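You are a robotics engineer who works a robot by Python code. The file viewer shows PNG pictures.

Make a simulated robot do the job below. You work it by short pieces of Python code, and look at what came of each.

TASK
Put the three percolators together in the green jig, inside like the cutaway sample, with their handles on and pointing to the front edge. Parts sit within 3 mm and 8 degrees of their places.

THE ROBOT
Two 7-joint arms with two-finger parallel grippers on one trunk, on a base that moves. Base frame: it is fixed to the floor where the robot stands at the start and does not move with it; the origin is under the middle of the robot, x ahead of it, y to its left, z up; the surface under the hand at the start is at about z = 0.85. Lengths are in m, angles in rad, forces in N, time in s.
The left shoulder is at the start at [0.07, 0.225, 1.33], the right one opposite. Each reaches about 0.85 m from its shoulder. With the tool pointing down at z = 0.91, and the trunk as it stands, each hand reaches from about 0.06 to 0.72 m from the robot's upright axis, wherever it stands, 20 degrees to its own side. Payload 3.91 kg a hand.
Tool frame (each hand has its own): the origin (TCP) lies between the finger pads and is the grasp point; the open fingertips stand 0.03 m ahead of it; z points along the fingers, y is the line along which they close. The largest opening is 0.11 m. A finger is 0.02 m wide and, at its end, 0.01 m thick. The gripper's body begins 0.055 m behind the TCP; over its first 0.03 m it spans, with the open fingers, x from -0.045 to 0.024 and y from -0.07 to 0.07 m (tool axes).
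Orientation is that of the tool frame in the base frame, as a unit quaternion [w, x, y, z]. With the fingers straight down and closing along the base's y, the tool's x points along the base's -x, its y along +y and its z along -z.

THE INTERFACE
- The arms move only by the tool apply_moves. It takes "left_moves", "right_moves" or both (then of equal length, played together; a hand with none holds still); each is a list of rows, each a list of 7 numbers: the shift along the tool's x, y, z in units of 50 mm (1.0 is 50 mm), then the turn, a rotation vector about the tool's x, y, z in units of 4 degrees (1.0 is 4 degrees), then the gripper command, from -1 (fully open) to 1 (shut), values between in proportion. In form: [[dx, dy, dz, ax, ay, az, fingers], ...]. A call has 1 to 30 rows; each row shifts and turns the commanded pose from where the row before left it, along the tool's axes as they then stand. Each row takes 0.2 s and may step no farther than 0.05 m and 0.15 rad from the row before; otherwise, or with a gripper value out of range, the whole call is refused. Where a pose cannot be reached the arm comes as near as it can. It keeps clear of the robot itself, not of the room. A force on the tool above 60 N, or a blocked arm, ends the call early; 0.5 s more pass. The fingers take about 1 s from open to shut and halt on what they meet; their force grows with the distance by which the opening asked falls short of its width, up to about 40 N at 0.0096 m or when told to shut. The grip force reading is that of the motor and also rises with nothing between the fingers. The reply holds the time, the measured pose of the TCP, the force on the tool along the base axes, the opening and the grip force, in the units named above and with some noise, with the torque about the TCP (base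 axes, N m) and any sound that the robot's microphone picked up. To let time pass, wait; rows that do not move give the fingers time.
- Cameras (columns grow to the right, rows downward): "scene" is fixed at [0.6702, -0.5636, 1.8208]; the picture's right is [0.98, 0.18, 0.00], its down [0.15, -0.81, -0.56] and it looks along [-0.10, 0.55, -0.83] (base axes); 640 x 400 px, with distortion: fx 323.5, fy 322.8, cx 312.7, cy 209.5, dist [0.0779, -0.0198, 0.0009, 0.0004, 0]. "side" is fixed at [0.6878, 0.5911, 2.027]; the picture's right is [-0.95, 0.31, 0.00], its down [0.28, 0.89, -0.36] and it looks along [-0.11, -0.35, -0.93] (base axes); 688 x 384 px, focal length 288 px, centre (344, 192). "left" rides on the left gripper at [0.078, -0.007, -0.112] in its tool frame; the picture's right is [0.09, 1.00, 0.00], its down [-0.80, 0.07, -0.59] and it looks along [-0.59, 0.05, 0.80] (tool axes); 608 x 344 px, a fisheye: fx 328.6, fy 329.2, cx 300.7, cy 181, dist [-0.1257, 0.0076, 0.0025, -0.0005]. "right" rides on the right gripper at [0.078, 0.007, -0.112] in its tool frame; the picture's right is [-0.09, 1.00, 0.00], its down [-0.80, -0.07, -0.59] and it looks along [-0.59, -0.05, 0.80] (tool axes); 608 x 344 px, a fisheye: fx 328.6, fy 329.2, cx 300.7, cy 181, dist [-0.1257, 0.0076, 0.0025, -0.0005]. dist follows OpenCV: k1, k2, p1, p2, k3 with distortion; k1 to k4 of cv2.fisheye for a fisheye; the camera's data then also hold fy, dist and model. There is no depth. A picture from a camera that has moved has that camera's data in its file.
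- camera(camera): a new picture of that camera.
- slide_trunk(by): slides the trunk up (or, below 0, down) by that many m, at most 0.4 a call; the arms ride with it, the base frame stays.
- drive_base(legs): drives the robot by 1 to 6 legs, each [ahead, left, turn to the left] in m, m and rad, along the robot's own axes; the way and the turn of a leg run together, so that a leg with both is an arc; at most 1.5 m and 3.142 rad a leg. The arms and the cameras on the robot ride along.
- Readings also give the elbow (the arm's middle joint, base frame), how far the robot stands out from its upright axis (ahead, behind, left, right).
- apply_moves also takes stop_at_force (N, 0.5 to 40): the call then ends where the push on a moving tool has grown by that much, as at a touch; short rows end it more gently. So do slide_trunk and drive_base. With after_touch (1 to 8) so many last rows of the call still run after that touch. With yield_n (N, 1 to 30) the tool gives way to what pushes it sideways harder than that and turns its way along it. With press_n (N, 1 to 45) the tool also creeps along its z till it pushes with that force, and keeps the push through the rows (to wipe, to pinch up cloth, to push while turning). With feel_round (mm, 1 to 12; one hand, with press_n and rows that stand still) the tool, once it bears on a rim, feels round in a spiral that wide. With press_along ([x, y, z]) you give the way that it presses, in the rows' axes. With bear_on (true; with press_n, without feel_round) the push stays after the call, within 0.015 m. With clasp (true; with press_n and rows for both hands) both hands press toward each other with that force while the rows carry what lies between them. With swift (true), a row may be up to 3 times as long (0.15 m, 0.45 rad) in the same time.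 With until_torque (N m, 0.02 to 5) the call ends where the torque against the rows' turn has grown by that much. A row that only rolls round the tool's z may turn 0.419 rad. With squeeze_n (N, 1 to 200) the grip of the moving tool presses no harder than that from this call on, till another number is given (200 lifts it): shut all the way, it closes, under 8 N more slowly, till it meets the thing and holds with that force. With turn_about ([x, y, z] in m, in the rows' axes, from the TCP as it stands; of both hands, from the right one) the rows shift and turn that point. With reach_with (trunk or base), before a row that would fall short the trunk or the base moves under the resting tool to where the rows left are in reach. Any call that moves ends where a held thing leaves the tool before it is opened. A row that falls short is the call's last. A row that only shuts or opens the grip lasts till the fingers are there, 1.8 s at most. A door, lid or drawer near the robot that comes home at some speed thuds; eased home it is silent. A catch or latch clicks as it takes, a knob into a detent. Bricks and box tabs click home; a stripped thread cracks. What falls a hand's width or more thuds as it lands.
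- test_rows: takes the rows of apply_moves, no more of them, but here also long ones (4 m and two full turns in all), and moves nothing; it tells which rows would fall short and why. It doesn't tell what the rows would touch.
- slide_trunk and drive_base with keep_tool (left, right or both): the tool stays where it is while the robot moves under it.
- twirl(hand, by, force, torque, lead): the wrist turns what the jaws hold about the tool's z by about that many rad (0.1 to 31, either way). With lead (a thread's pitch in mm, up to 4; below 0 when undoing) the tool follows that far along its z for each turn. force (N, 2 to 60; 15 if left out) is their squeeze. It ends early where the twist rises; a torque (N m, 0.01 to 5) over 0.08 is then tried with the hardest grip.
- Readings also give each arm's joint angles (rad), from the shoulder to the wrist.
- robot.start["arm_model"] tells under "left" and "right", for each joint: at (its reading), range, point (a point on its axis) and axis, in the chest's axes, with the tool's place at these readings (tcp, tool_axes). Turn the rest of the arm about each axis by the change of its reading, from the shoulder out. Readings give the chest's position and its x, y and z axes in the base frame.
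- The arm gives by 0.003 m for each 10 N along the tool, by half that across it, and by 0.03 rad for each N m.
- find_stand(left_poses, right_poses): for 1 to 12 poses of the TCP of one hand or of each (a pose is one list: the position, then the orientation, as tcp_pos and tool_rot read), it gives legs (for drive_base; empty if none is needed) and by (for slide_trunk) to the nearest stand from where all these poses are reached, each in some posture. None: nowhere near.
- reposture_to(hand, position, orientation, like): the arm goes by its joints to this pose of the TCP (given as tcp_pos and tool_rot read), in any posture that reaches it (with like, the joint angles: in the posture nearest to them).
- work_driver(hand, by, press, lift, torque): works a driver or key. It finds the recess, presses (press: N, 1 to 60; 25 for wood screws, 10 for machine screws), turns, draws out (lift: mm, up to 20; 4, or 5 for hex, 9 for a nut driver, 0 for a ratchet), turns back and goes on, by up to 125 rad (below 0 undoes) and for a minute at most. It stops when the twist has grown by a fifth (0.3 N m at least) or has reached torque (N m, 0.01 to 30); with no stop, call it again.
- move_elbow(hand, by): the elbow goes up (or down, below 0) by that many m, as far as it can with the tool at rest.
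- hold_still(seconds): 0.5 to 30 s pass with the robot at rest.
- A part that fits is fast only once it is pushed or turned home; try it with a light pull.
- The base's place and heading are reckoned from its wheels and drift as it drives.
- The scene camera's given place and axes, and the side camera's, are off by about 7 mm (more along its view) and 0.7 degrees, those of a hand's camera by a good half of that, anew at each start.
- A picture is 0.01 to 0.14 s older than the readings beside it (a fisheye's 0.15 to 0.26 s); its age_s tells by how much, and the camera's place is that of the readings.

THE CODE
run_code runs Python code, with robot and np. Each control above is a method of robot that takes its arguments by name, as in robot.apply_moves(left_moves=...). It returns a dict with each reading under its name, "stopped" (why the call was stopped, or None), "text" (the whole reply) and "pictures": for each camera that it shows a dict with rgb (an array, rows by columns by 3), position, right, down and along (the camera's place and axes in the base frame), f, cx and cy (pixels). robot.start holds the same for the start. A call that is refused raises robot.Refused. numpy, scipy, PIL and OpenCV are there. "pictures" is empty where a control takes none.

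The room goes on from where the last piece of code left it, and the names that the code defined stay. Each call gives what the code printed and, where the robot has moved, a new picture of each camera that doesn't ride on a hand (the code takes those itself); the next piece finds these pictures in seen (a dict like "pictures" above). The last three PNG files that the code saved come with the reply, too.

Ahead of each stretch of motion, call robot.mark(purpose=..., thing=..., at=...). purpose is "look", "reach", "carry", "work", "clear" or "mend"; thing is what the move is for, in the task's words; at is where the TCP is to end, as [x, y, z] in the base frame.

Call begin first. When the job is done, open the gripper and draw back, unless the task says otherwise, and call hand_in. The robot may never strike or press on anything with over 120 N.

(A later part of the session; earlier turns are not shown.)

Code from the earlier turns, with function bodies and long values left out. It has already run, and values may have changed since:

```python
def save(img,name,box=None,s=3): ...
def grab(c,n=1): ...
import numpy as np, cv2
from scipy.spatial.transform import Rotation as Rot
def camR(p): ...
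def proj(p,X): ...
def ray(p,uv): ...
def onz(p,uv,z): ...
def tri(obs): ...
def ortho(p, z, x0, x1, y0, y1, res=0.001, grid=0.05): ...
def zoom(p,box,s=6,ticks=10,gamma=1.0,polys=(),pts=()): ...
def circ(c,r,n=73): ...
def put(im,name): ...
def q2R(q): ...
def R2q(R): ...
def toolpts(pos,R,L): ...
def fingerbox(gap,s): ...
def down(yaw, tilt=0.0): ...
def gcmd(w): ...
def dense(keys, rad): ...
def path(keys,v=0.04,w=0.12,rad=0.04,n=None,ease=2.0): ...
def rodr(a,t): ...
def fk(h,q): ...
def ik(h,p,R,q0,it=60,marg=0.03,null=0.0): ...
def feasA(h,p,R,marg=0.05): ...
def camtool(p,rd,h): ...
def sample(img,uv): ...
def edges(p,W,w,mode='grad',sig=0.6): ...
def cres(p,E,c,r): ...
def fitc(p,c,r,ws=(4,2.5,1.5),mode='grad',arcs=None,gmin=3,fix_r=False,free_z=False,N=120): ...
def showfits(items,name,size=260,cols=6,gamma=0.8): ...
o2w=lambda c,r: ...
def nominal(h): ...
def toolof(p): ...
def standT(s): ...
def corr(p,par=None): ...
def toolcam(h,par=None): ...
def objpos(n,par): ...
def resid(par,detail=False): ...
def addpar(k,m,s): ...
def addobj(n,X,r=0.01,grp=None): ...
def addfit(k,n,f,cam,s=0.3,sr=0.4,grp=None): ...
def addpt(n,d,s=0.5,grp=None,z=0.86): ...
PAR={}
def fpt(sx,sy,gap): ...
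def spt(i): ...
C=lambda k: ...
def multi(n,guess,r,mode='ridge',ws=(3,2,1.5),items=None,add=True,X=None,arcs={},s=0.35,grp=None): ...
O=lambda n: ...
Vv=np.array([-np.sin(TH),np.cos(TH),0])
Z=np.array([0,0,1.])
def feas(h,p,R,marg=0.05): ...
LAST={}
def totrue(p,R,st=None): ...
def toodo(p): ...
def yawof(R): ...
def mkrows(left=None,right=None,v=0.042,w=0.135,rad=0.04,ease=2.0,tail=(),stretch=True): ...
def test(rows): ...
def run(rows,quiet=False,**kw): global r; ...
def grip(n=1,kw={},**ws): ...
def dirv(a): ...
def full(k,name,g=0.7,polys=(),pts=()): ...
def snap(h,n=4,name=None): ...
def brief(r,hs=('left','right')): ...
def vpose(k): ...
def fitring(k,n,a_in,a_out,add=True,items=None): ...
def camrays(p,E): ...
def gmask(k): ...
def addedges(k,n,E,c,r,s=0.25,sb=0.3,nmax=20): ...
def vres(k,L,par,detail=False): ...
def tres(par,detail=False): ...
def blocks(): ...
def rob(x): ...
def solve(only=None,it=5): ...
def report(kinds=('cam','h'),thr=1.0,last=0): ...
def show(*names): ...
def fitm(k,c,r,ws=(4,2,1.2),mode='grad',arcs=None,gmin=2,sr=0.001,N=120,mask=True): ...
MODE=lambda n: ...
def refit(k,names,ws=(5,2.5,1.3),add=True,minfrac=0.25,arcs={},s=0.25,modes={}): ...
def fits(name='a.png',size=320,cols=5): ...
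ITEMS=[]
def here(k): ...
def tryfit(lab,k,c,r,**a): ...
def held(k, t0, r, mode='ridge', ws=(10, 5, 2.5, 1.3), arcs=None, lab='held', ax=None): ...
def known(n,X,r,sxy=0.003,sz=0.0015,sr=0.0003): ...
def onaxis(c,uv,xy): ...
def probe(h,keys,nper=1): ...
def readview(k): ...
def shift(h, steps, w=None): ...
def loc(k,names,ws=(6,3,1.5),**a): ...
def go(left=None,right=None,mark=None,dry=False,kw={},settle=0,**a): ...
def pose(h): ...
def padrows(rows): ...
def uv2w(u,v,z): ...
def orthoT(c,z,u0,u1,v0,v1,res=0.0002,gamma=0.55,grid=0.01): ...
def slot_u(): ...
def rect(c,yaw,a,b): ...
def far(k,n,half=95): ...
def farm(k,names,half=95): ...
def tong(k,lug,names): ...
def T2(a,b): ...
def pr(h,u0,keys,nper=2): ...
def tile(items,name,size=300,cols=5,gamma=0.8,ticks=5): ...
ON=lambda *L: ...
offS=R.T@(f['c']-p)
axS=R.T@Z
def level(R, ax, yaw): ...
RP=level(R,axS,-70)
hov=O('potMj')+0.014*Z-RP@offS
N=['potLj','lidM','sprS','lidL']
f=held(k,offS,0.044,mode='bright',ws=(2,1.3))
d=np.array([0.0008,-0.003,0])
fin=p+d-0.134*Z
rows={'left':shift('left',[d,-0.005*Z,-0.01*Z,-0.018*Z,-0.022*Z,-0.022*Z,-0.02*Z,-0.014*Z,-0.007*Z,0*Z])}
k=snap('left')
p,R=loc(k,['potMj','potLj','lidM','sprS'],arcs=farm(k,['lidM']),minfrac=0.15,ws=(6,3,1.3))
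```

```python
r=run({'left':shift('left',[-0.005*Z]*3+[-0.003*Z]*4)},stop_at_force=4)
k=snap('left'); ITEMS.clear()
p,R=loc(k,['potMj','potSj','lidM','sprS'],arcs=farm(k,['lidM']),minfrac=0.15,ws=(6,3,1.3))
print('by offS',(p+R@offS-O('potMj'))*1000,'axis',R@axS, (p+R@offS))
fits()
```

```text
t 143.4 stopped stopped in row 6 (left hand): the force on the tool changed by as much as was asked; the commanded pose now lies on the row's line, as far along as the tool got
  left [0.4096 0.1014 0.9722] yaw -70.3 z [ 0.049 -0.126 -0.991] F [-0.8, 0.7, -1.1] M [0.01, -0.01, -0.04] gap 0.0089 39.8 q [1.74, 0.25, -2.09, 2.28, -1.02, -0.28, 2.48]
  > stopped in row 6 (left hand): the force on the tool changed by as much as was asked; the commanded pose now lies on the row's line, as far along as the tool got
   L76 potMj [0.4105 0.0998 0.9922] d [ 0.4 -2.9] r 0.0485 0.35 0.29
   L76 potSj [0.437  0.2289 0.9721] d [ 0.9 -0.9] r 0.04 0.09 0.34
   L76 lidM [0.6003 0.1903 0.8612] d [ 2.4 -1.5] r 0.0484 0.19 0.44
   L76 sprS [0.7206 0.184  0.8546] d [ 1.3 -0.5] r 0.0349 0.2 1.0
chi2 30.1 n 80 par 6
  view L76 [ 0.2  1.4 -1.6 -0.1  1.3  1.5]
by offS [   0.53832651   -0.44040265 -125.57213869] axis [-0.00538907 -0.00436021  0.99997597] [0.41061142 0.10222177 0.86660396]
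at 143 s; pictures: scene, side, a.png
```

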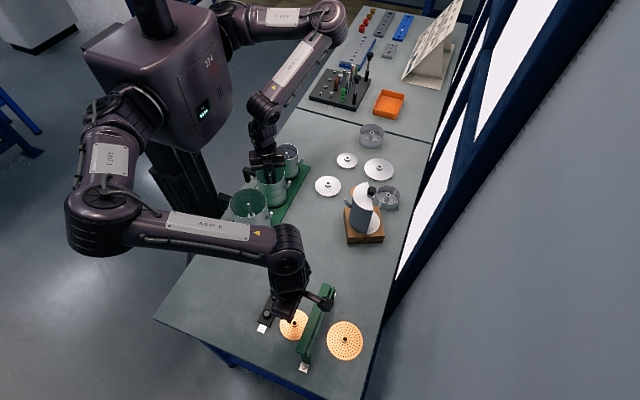

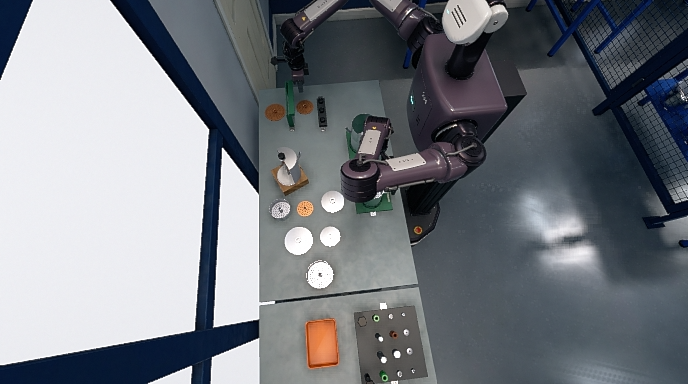

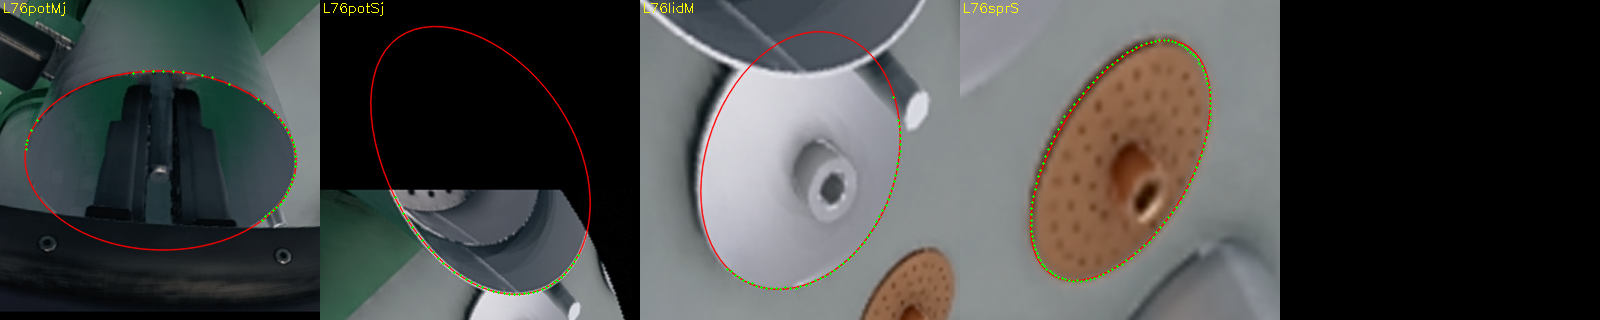

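```python
stM=(p+R@offS)[:2].copy()
p,R=pose('left')
robot.mark(purpose='clear',thing='medium stem',at=[float(x) for x in toodo(p+0.08*Z)])
grip(left=0.026)
RB=down(-14,8)
def gtube(xy,zc,R,ztcp):
    # TCP so that the pads meet an upright axis at height zc
    return np.r_[xy[:2],zc]-R[:,2]*((ztcp-zc)/-R[2,2])
tgB=gtube(O('basM'),0.881,RB,0.897)
print(probe('left',[(p+0.09*Z,R),(np.array([0.62,0.2,1.05]),down(-30,8)),(tgB+0.06*Z,RB),(tgB,RB)],5))
r=go(left=[(p+0.095*Z,R,0.026),(np.array([0.62,0.215,1.05]),down(-30,8)),(tgB+0.10*Z+0.01*Vv,RB),(tgB+0.052*Z,RB)],mark=('reach','medium basket'),rad=[0.035,0.1,0.04],settle=1)
k=snap('left'); full(k,'a.png',0.8,polys=[circ(O(n),PAR['obj',n][3]) for n in ['basM','sprS','lidL']])
```

```text
t 144.1 stopped None
  left [0.4099 0.1019 0.972 ] yaw -70.3 z [ 0.049 -0.125 -0.991] F [-0.2, -0.6, 0.1] M [-0.02, 0.03, 0.01] gap 0.0259 0.1 q [1.74, 0.25, -2.09, 2.28, -1.02, -0.28, 2.48]
every row is in reach
rows 17 every row is in reach
t 148.5 stopped None
  left [0.8161 0.1635 0.9478] yaw -13.9 z [ 0.136 -0.039 -0.99 ] F [0.0, 0.0, 0.3] M [-0.01, 0.01, 0.0] gap 0.0259 0.0 q [1.56, 0.22, -2.13, 0.85, -1.0, 0.26, 2.27]
at 148 s; pictures: scene, side, a.png
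```

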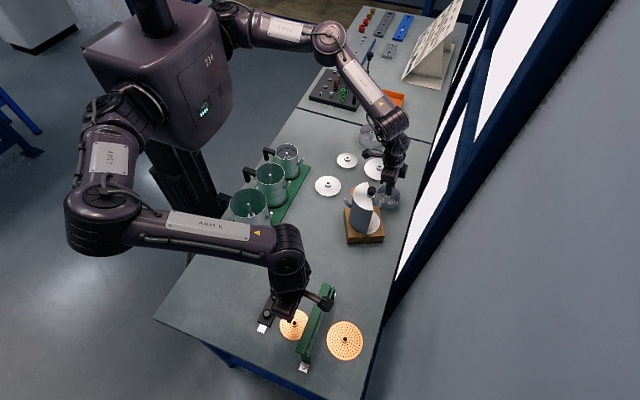

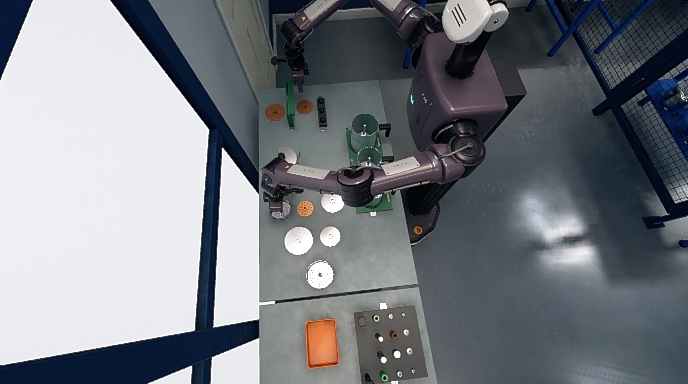

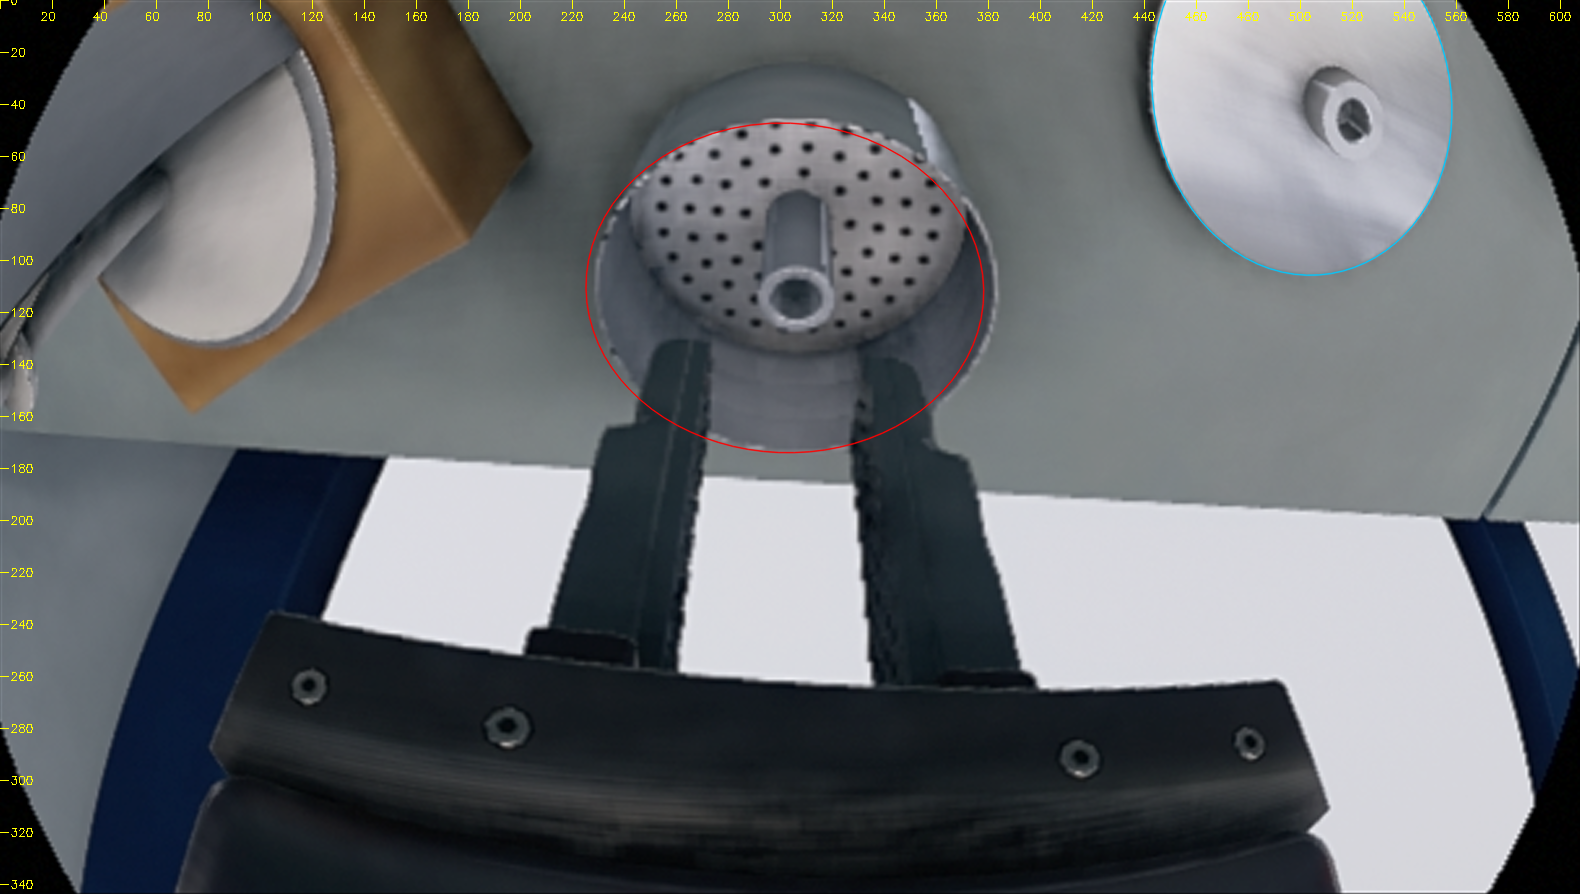

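```python
ITEMS.clear()
p,R=loc(k,['lidL'],arcs=farm(k,['lidL']))
f=held(k,R.T@(O('basM')+np.array([0,0.002,0])-p),0.0423,mode='ridge',ws=(5,2.5,1.3))
X=onz(C(k),np.array([306.2,114.0]),0.8925); print(X)
g=tryfit('tube',k,X,0.0066,mode='ridge',ws=(2,1.2),sr=0.002)
fits('a.png')
tile([(k,(518,44),20),('L72',(110,14),20),('L74',(479,47),16),('L75',(528,94),16),('L63',(300,123),16)],'b.png',size=400,cols=3,gamma=1.0)
```

```text
L77 lidL [0.7801 0.3108 0.8612] d [-0.4 -0.1] r 0.0569 0.14 0.43
chi2 1.8 n 20 par 6
  view L77 [ 0.3 -0.   0.2 -0.1  0.2  0.1]
held L77 [818.9 164.7 893.8] tool [ 5.5  2.  53.9] frac 0.69 rms 0.24
[0.81768432 0.16486836 0.8925    ]
tube [817.3 164.9 892.5] r 6.65 rms 0.35 frac 0.83 tool [ 7.2  1.8 55. ]
at 148 s; pictures: a.png, b.png
```

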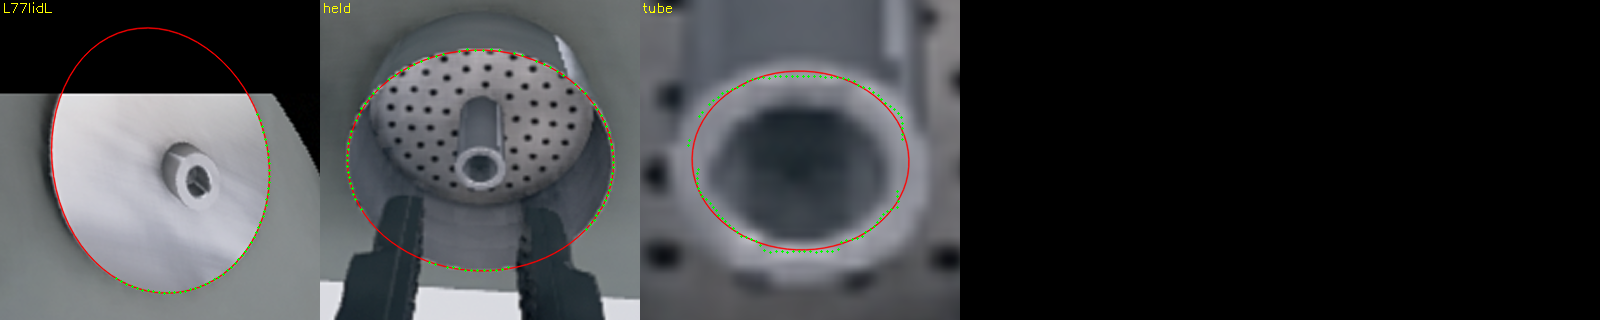

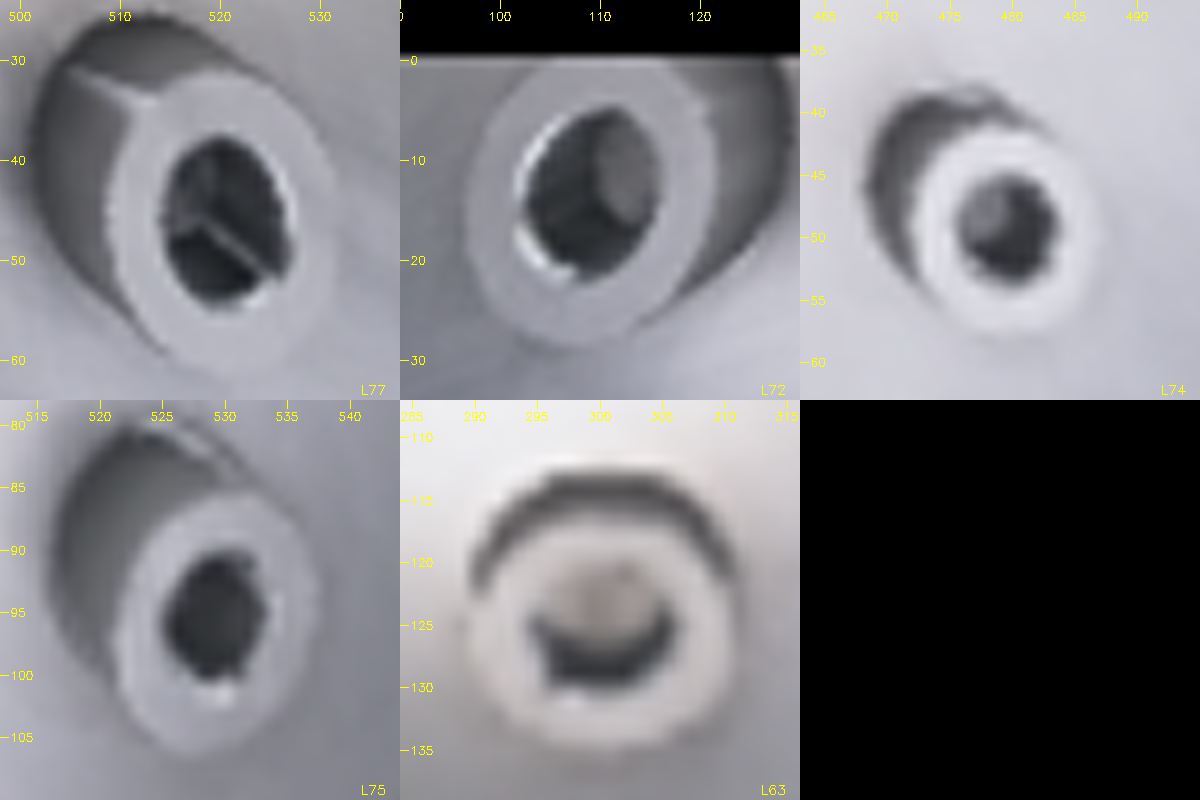

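```python
known('basM',[0.8186,0.1647,0.8935],0.0423)
tgB=gtube(O('basM'),0.880,RB,0.896)+here(k)
r=go(left=[(tgB+0.025*Z,RB),(tgB,RB)],mark=('reach','medium basket'),v=0.02,rad=0.01,settle=1)
k=snap('left'); ITEMS.clear(); p,R=loc(k,['lidL'],arcs=farm(k,['lidL']))
f=held(k,R.T@(O('basM')-p),0.0423,mode='ridge',ws=(5,2.5,1.3))
full(k,'a.png',0.8,polys=[circ(f['c'],0.0423)])
```

```text
rows 6 every row is in reach
t 149.7 stopped None
  left [0.8158 0.1643 0.8958] yaw -14.1 z [ 0.131 -0.03  -0.991] F [-0.7, 0.2, -0.9] M [-0.01, -0.03, -0.03] gap 0.0259 0.1 q [1.44, 0.15, -2.15, 0.68, -0.95, 0.28, 2.23]
   L78 lidL [0.7787 0.3069 0.8612] d [-1.8 -3.9] r 0.0561 0.13 0.24
chi2 0.0 n 0 par 6
  view L78 [0. 0. 0. 0. 0. 0.]
held L78 [818.  163.5 891.6] tool [-1.7 -0.2  4.4] frac 0.49 rms 0.27
at 150 s; pictures: scene, side, a.png
```

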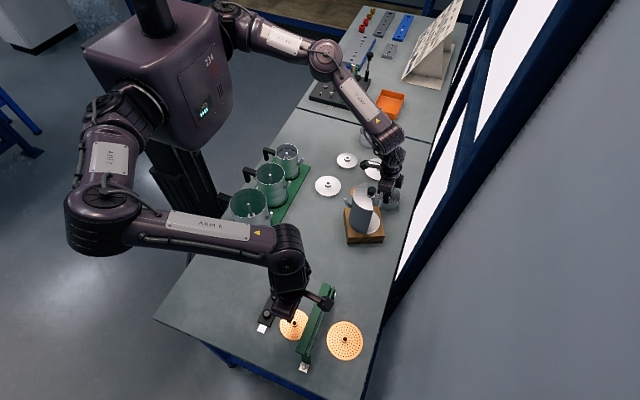

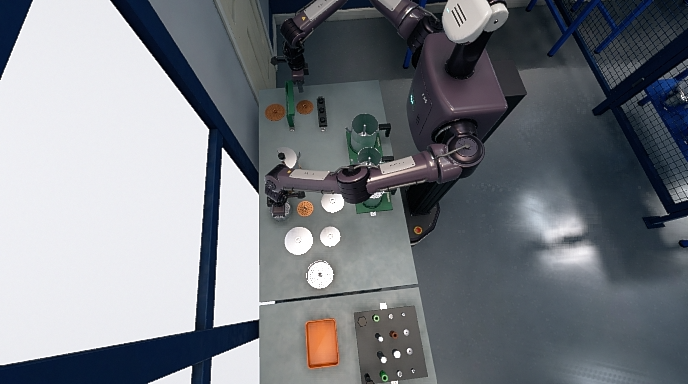

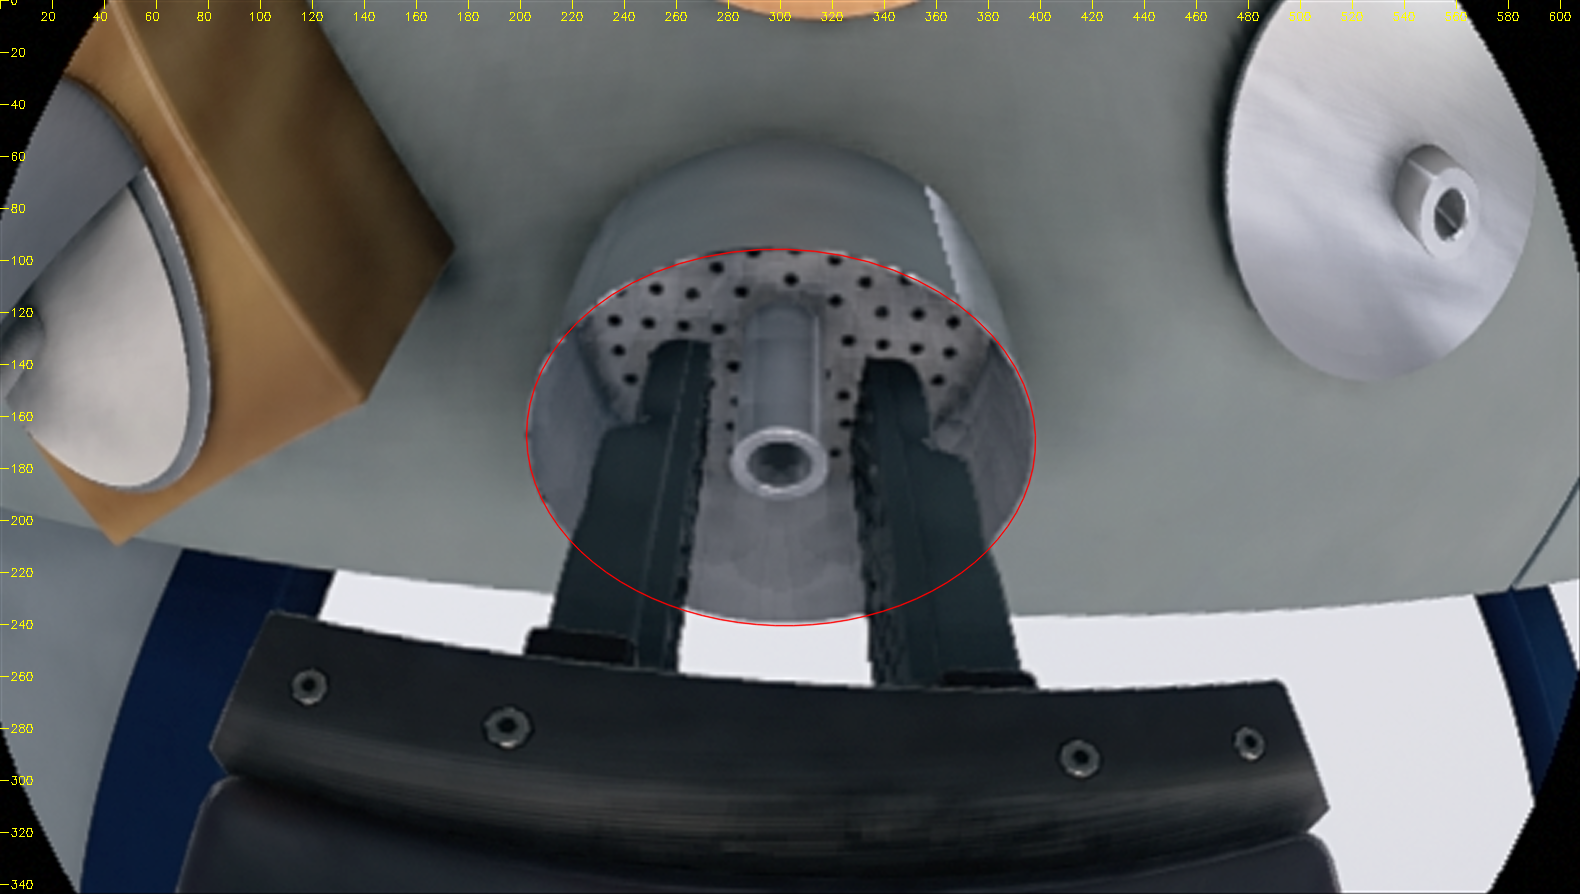

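```python
grip(left=0.0)
k=snap('left'); p,R=vpose(k); ITEMS.clear()
f=held(k,[-0.0017,0,0.0044],0.0423,mode='ridge',ws=(4,2.5,1.3)); offB=R.T@(f['c']-p); axB=R.T@Z
hB=0.0385
offBb=offB-hB*axB
RP=level(R,axB,-70)
hov=np.r_[stM,0.992+0.012]-RP@offBb
p,R=pose('left'); print(hov)
if LAST['left_finger_gap']>0.012:
    r=go(left=[(p+0.10*Z+0.008*Vv,R,0.0),(np.array([0.62,0.225,1.07]),level(R,axB,-35)),(hov+0.022*Z,RP),(hov,RP)],mark=('carry','medium basket'),rad=[0.05,0.1,0.018],settle=2)
    k=snap('left'); full(k,'a.png',0.8,polys=[circ(O(n),PAR['obj',n][3]) for n in ['potSj','potMj','potLj']])
```

```text
t 150.7 stopped None
  left [0.8158 0.164  0.8959] yaw -14.1 z [ 0.131 -0.029 -0.991] F [0.0, -0.7, -0.5] M [0.01, -0.01, -0.01] gap 0.0148 40.2 q [1.44, 0.14, -2.15, 0.68, -0.95, 0.28, 2.23]
held L79 [818.3 163.4 894.9] tool [-2.4  0.   1.3] frac 0.52 rms 0.31
[0.40968144 0.10464036 1.0434747 ]
rows 18 every row is in reach
t 155.4 stopped None
  left [0.4083 0.1048 1.0426] yaw -70.1 z [ 0.052 -0.123 -0.991] F [-0.1, 0.2, -1.5] M [0.02, 0.01, 0.01] gap 0.0148 40.3 q [1.84, 0.33, -1.87, 2.4, -1.18, -0.1, 2.57]
at 155 s; pictures: scene, side, a.png
```

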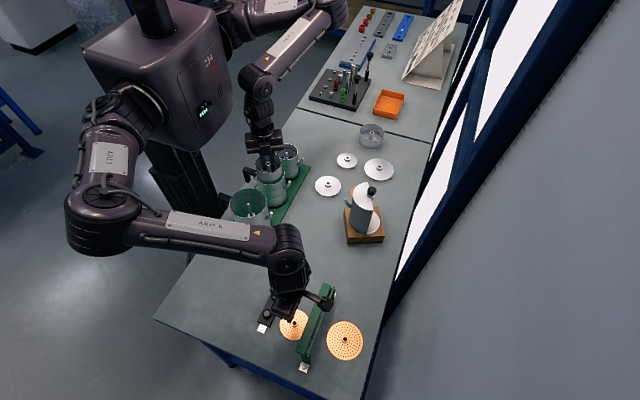

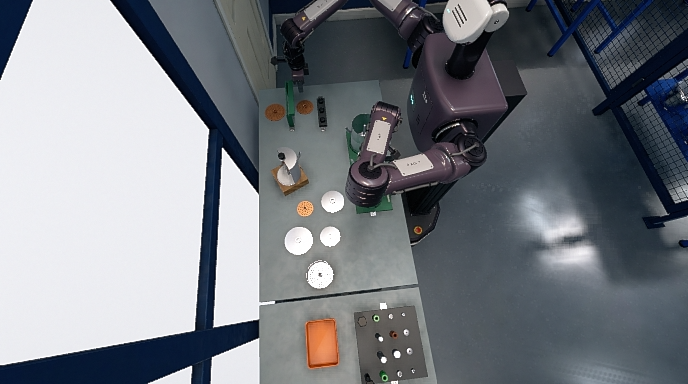

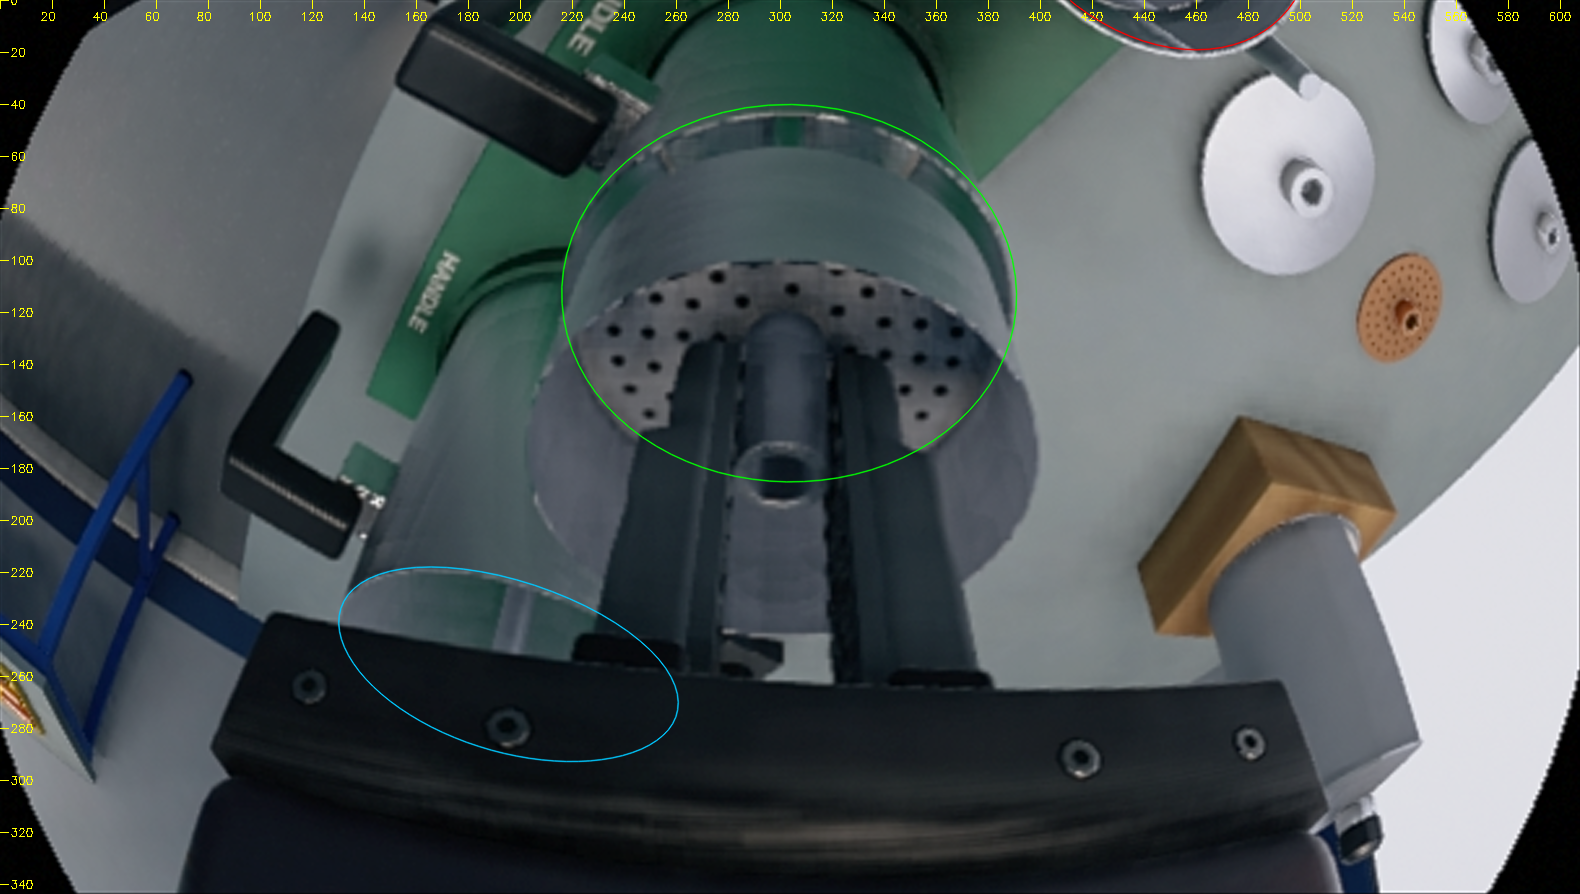

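```python
ITEMS.clear()
N=['potMj','potSj','potLj','lidM','sprS']
a=farm(k,['lidM']); a['potMj']=[(30,190)]
p,R=loc(k,N,arcs=a,minfrac=0.12,ws=(5,2.5,1.3))
f=held(k,offB,0.0423,mode='grad',ws=(2,1.3))
fits('a.png')
Tb=p+R@offBb; print('bottom - stem',(Tb-np.r_[stM,0.9855])*1000,'axis',R@axB)
def ovl(kk):
    p_,R_=vpose(kk); 
    def cc(off,r_):
        e1=np.cross(axB,[0,1,0]); e1/=np.linalg.norm(e1); e2=np.cross(axB,e1); t=np.linspace(0,2*np.pi,73)[:,None]
        return p_+(off+r_*(np.cos(t)*e1+np.sin(t)*e2))@R_.T
    return [cc(offB,0.0423),cc(offBb-0.001*axB,0.0423),cc(offB-0.003*axB,0.0078),cc(offBb,0.0078)]
put(np.hstack([zoom(C(kk),(195,35,405,250),3.8,10,0.7,polys=ovl(kk)) for kk in ['L79',k]]),'b.png')
```

```text
L80 potMj [0.4108 0.1005 0.9922] d [ 0.7 -2.1] r 0.0479 0.21 0.34
   L80 potSj [0.4367 0.2284 0.9721] d [ 0.6 -1.5] r 0.0397 0.1 0.28
   L80 potLj [ 0.3811 -0.0405  1.0122] d [ 0.3 -1.4] r 0.0555 0.22 0.2
   L80 lidM [0.5982 0.1904 0.8612] d [ 0.3 -1.4] r 0.049 0.11 0.52
   L80 sprS [0.7193 0.1834 0.8546] d [ 0.  -1.2] r 0.0347 0.16 1.0
chi2 23.3 n 100 par 6
  view L80 [-0.7  1.6 -0.2  0.6  1.   0.5]
held L80 [ 408.7  103.4 1041. ] tool [-2.9 -0.   1.9] frac 0.48 rms 0.26
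bottom - stem [-1.83080626  1.76347069 17.45826267] axis [-0.00370368 -0.00075829  0.99999285]
at 155 s; pictures: a.png, b.png
```

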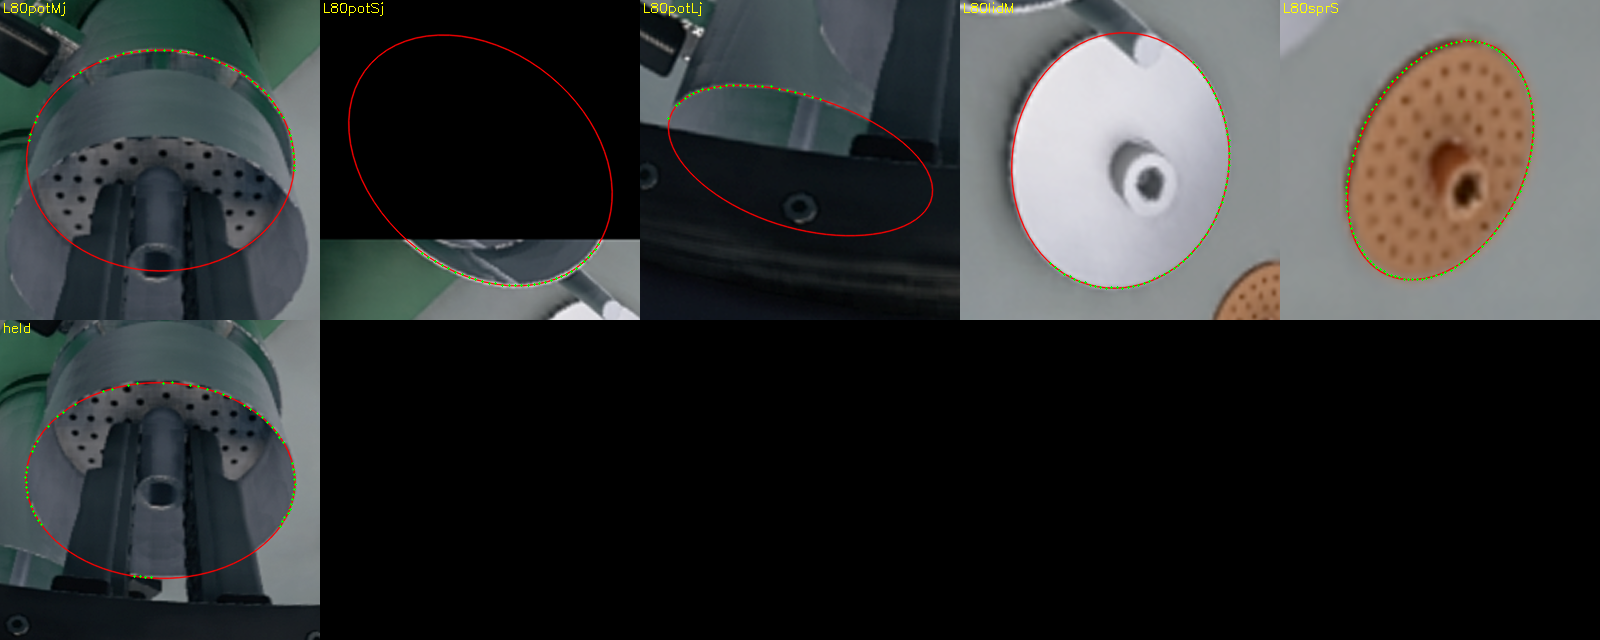

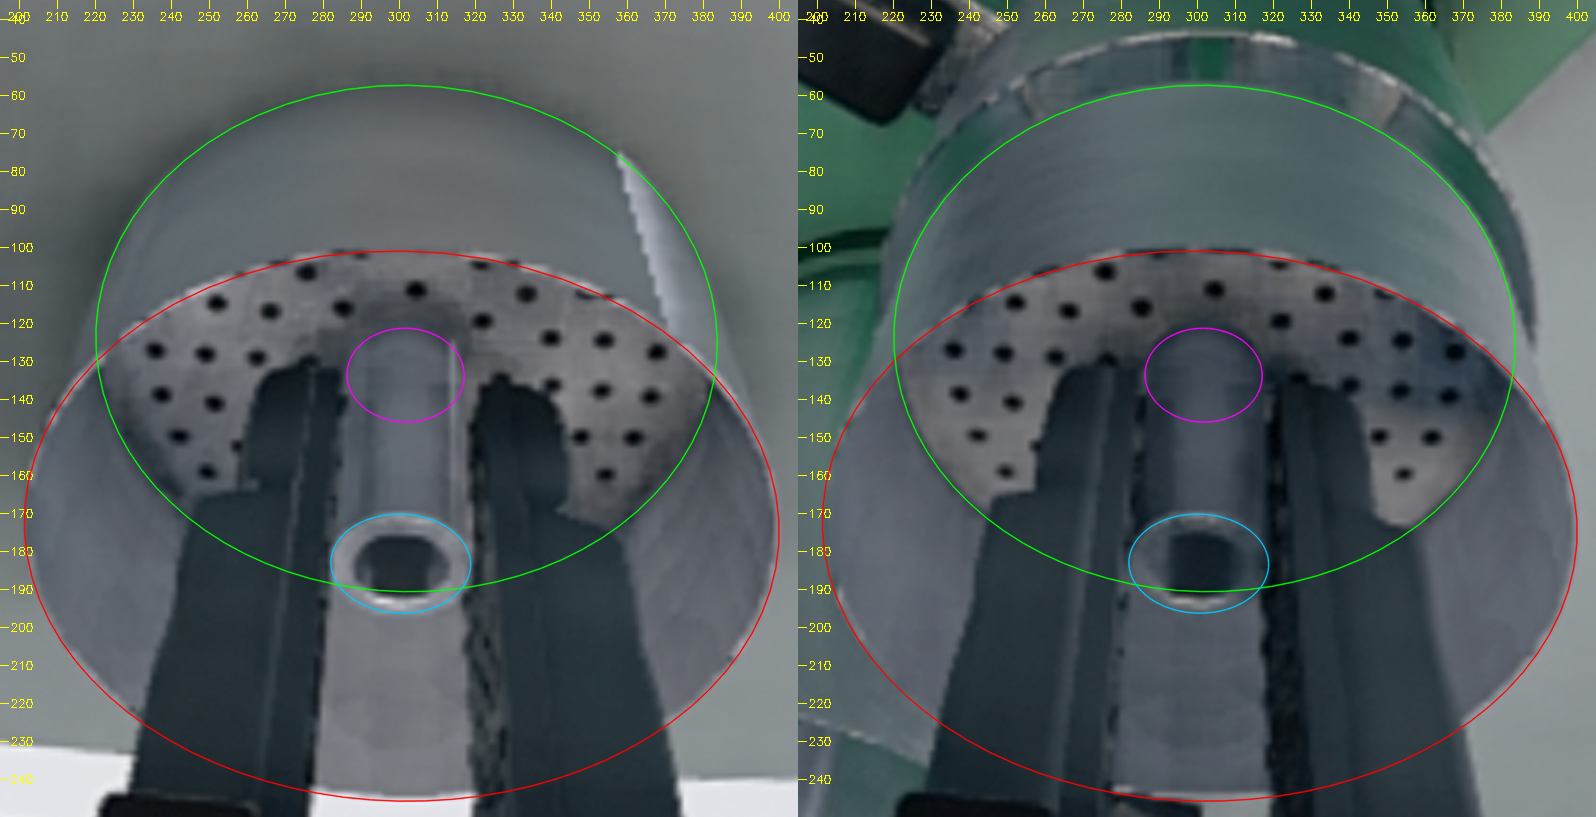

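```python
offB=np.array([-0.0026,0,0.0016]); offBb=offB-hB*axB
p,R=vpose(k); d=np.r_[stM-(p+R@offBb)[:2],0]; print(d)
p,R=pose('left'); fin=p+d-0.079*Z
robot.mark(purpose='carry',thing='medium basket',at=[float(x) for x in toodo(fin)])
r=run({'left':shift('left',[d-0.003*Z,-0.006*Z,-0.004*Z,0*Z,0*Z])})
k=snap('left'); ITEMS.clear()
a=farm(k,['lidM']); a['potMj']=[(30,190)]
p,R=loc(k,N,arcs=a,minfrac=0.12,ws=(4,2.5,1.3))
Tb=p+R@offBb; print('bottom - stem',(Tb-np.r_[stM,0.9855])*1000,'axis',R@axB)
put(zoom(C(k),(195,35,405,250),4,10,0.7,polys=ovl(k)+[circ(O('potMj'),0.0477)]),'b.png')
```

```text
[ 0.00180135 -0.00156103  0.        ]
t 156.5 stopped None
  left [0.4094 0.1038 1.0298] yaw -70.0 z [ 0.052 -0.124 -0.991] F [-0.4, 0.0, -1.0] M [0.01, 0.04, 0.02] gap 0.0148 40.2 q [1.81, 0.32, -1.91, 2.37, -1.16, -0.14, 2.55]
   L81 potMj [0.4096 0.1007 0.9922] d [-0.5 -2. ] r 0.0477 0.2 0.33
   L81 potSj [0.4356 0.2284 0.9721] d [-0.5 -1.5] r 0.0396 0.07 0.29
   L81 potLj [ 0.3801 -0.0407  1.0122] d [-0.8 -1.6] r 0.0555 0.27 0.16
   L81 lidM [0.5972 0.1904 0.8612] d [-0.6 -1.4] r 0.0489 0.1 0.52
   L81 sprS [0.7184 0.1832 0.8546] d [-0.9 -1.3] r 0.0347 0.15 1.0
chi2 20.6 n 99 par 6
  view L81 [ 0.5  1.7 -0.3  0.5  0.8  0.4]
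bottom - stem [0.45497207 0.56321292 4.33935268] axis [-0.00373917 -0.00013373  0.999993  ]
at 157 s; pictures: scene, side, b.png
```

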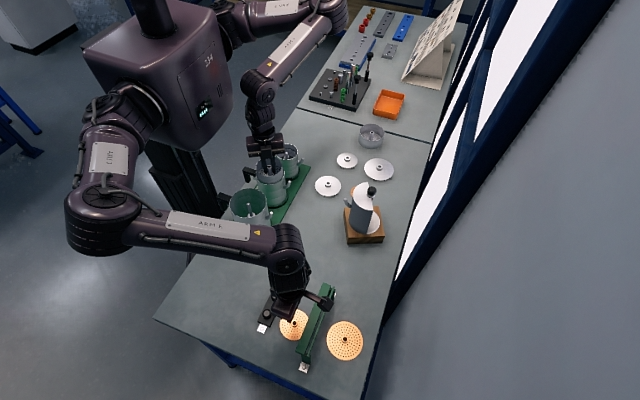

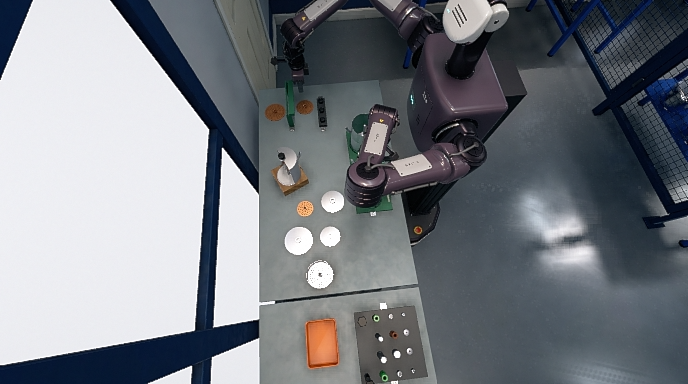

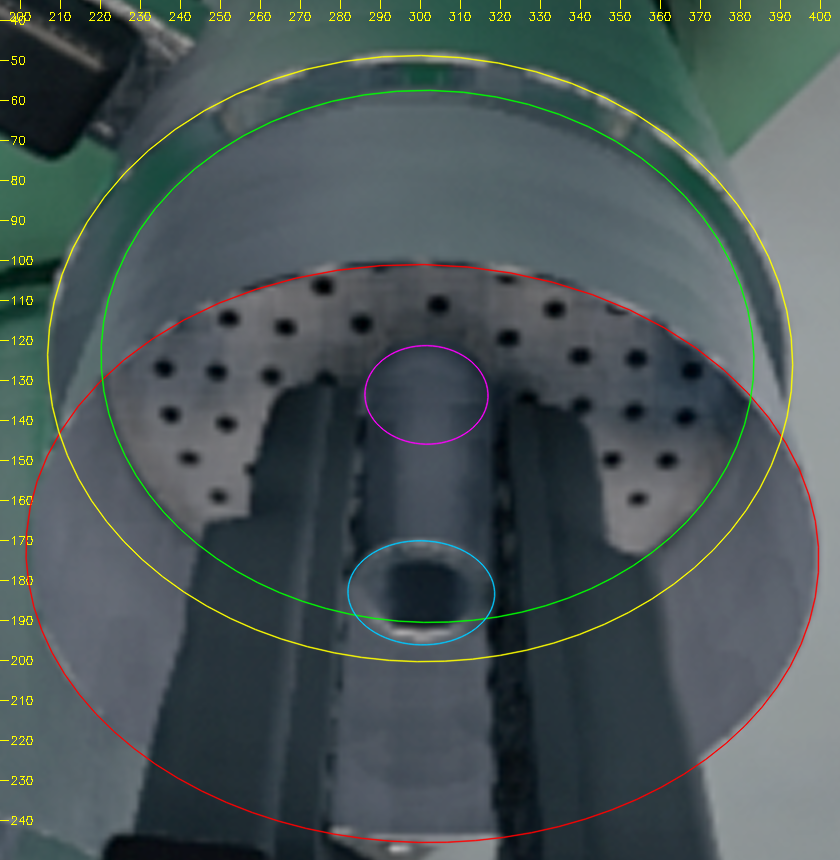

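```python
r=run({'left':shift('left',[np.array([-0.0003,-0.0003,-0.004])]+[-0.005*Z]*12+[-0.003*Z]*3)},stop_at_force=3.5)
k=snap('left'); ITEMS.clear()
p,R=loc(k,['potMj','potSj','lidM','sprS'],arcs=farm(k,['lidM']),minfrac=0.12,ws=(4,2.5,1.3))
Tb=p+R@offBb; print('bottom',Tb,'- pot',(Tb-O('potMj'))*1000,'axis',R@axB)
full(k,'a.png',0.7,polys=ovl(k)+[circ(O('potMj'),0.0477)])
```

```text
t 159.7 stopped stopped in row 14 (left hand): the force on the tool changed by as much as was asked; the commanded pose now lies on the row's line, as far along as the tool got
  left [0.4103 0.1029 0.9719] yaw -70.0 z [ 0.05  -0.126 -0.991] F [-0.5, -1.2, 1.4] M [0.01, 0.03, 0.01] gap 0.0148 39.8 q [1.68, 0.28, -2.04, 2.28, -1.08, -0.3, 2.46]
  > stopped in row 14 (left hand): the force on the tool changed by as much as was asked; the commanded pose now lies on the row's line, as far along as the tool got
   L82 potMj [0.4099 0.1014 0.9922] d [-0.2 -1.3] r 0.0481 0.27 0.29
   L82 potSj [0.4363 0.2294 0.9721] d [ 0.1 -0.5] r 0.0395 0.12 0.34
   L82 lidM [0.5982 0.1911 0.8612] d [ 0.3 -0.7] r 0.0486 0.23 0.38
   L82 sprS [0.7184 0.1843 0.8546] d [-0.9 -0.3] r 0.0348 0.19 1.0
chi2 24.1 n 80 par 6
  view L82 [ 0.4  0.4 -0.9 -0.1  2.3 -0. ]
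bottom [0.41201976 0.1005755  0.93133433] - pot [  1.9466656   -2.08667215 -60.84176772] axis [-0.00323486  0.00112508  0.99999413]
at 160 s; pictures: scene, side, a.png
```

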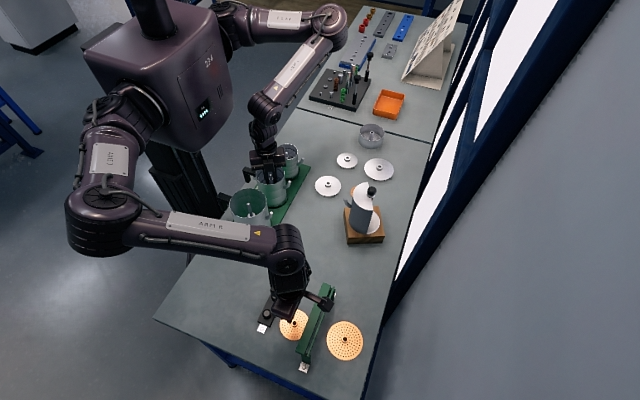

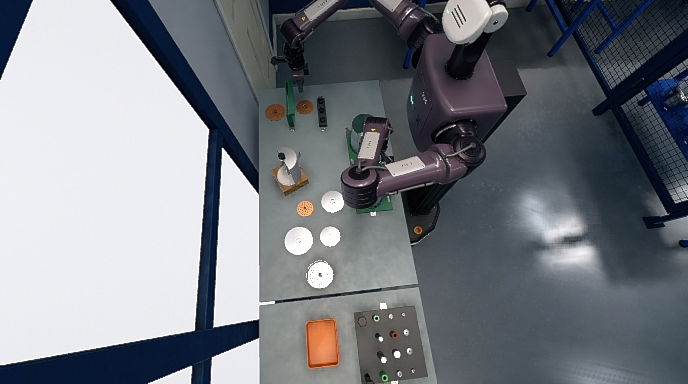

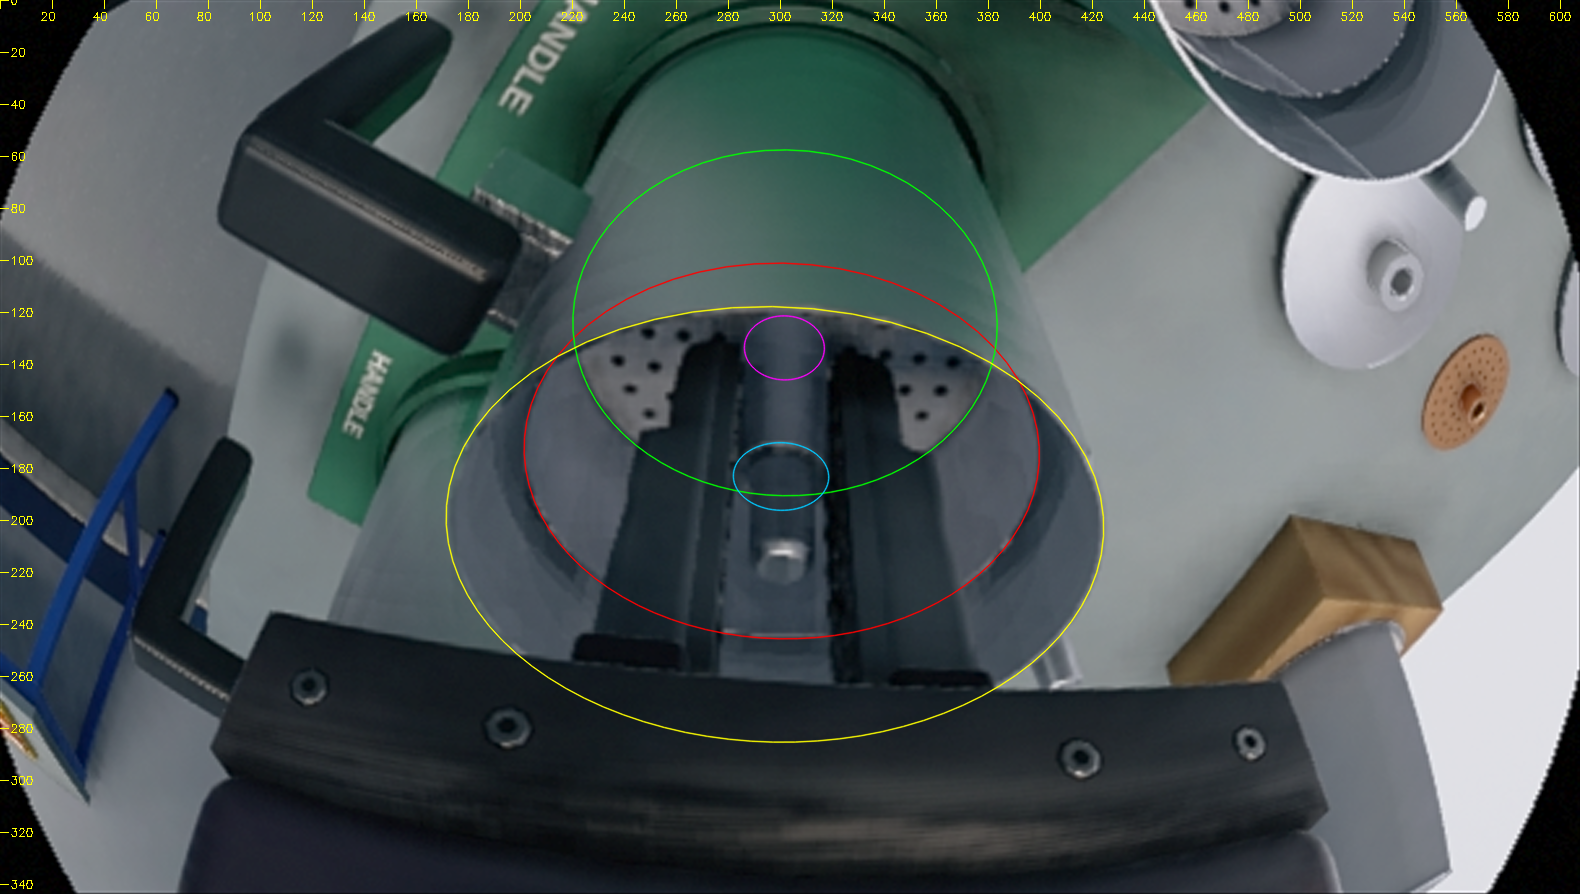

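```python
c72=C('L72')
for z in (0.912,0.915,0.918,0.921):
    g=tryfit('col%.3f'%z,'L72',np.r_[O('stemM')[:2],z],0.0115,mode='grad',ws=(3,1.5),sr=0.002,mask=False)
ITEMS.clear()
print(onz(C(k),np.array([301.0,217.0]),0.9855)-O('potMj'))
put(np.hstack([zoom(C(k),(270,160,330,235),8,5,0.6,polys=[circ(np.r_[O('potMj')[:2],0.9855],0.0035),circ(np.r_[O('potMj')[:2],0.984],0.0045)]),zoom(c72,(270,90,330,165),8,5,0.8,polys=[circ(np.r_[O('stemM')[:2],z],0.0115) for z in (0.912,0.918)])]),'a.png')
```

```text
col0.912 [851.5 438.6 912. ] r 11.72 rms 0.24 frac 0.38 tool [ 4.7  0.4 46.8]
col0.915 [850.5 438.1 915. ] r 11.8 rms 0.35 frac 0.49 tool [ 5.1 -0.2 43.8]
col0.918 [848.6 438.3 918. ] r 11.49 rms 0.33 frac 0.48 tool [ 6.6 -0.1 40.5]
col0.921 [848.5 438.5 921. ] r 11.07 rms 0.36 frac 0.25 tool [ 6.3  0.  37.5]
[ 0.00215284 -0.00129635 -0.0066761 ]
at 160 s; pictures: a.png
```

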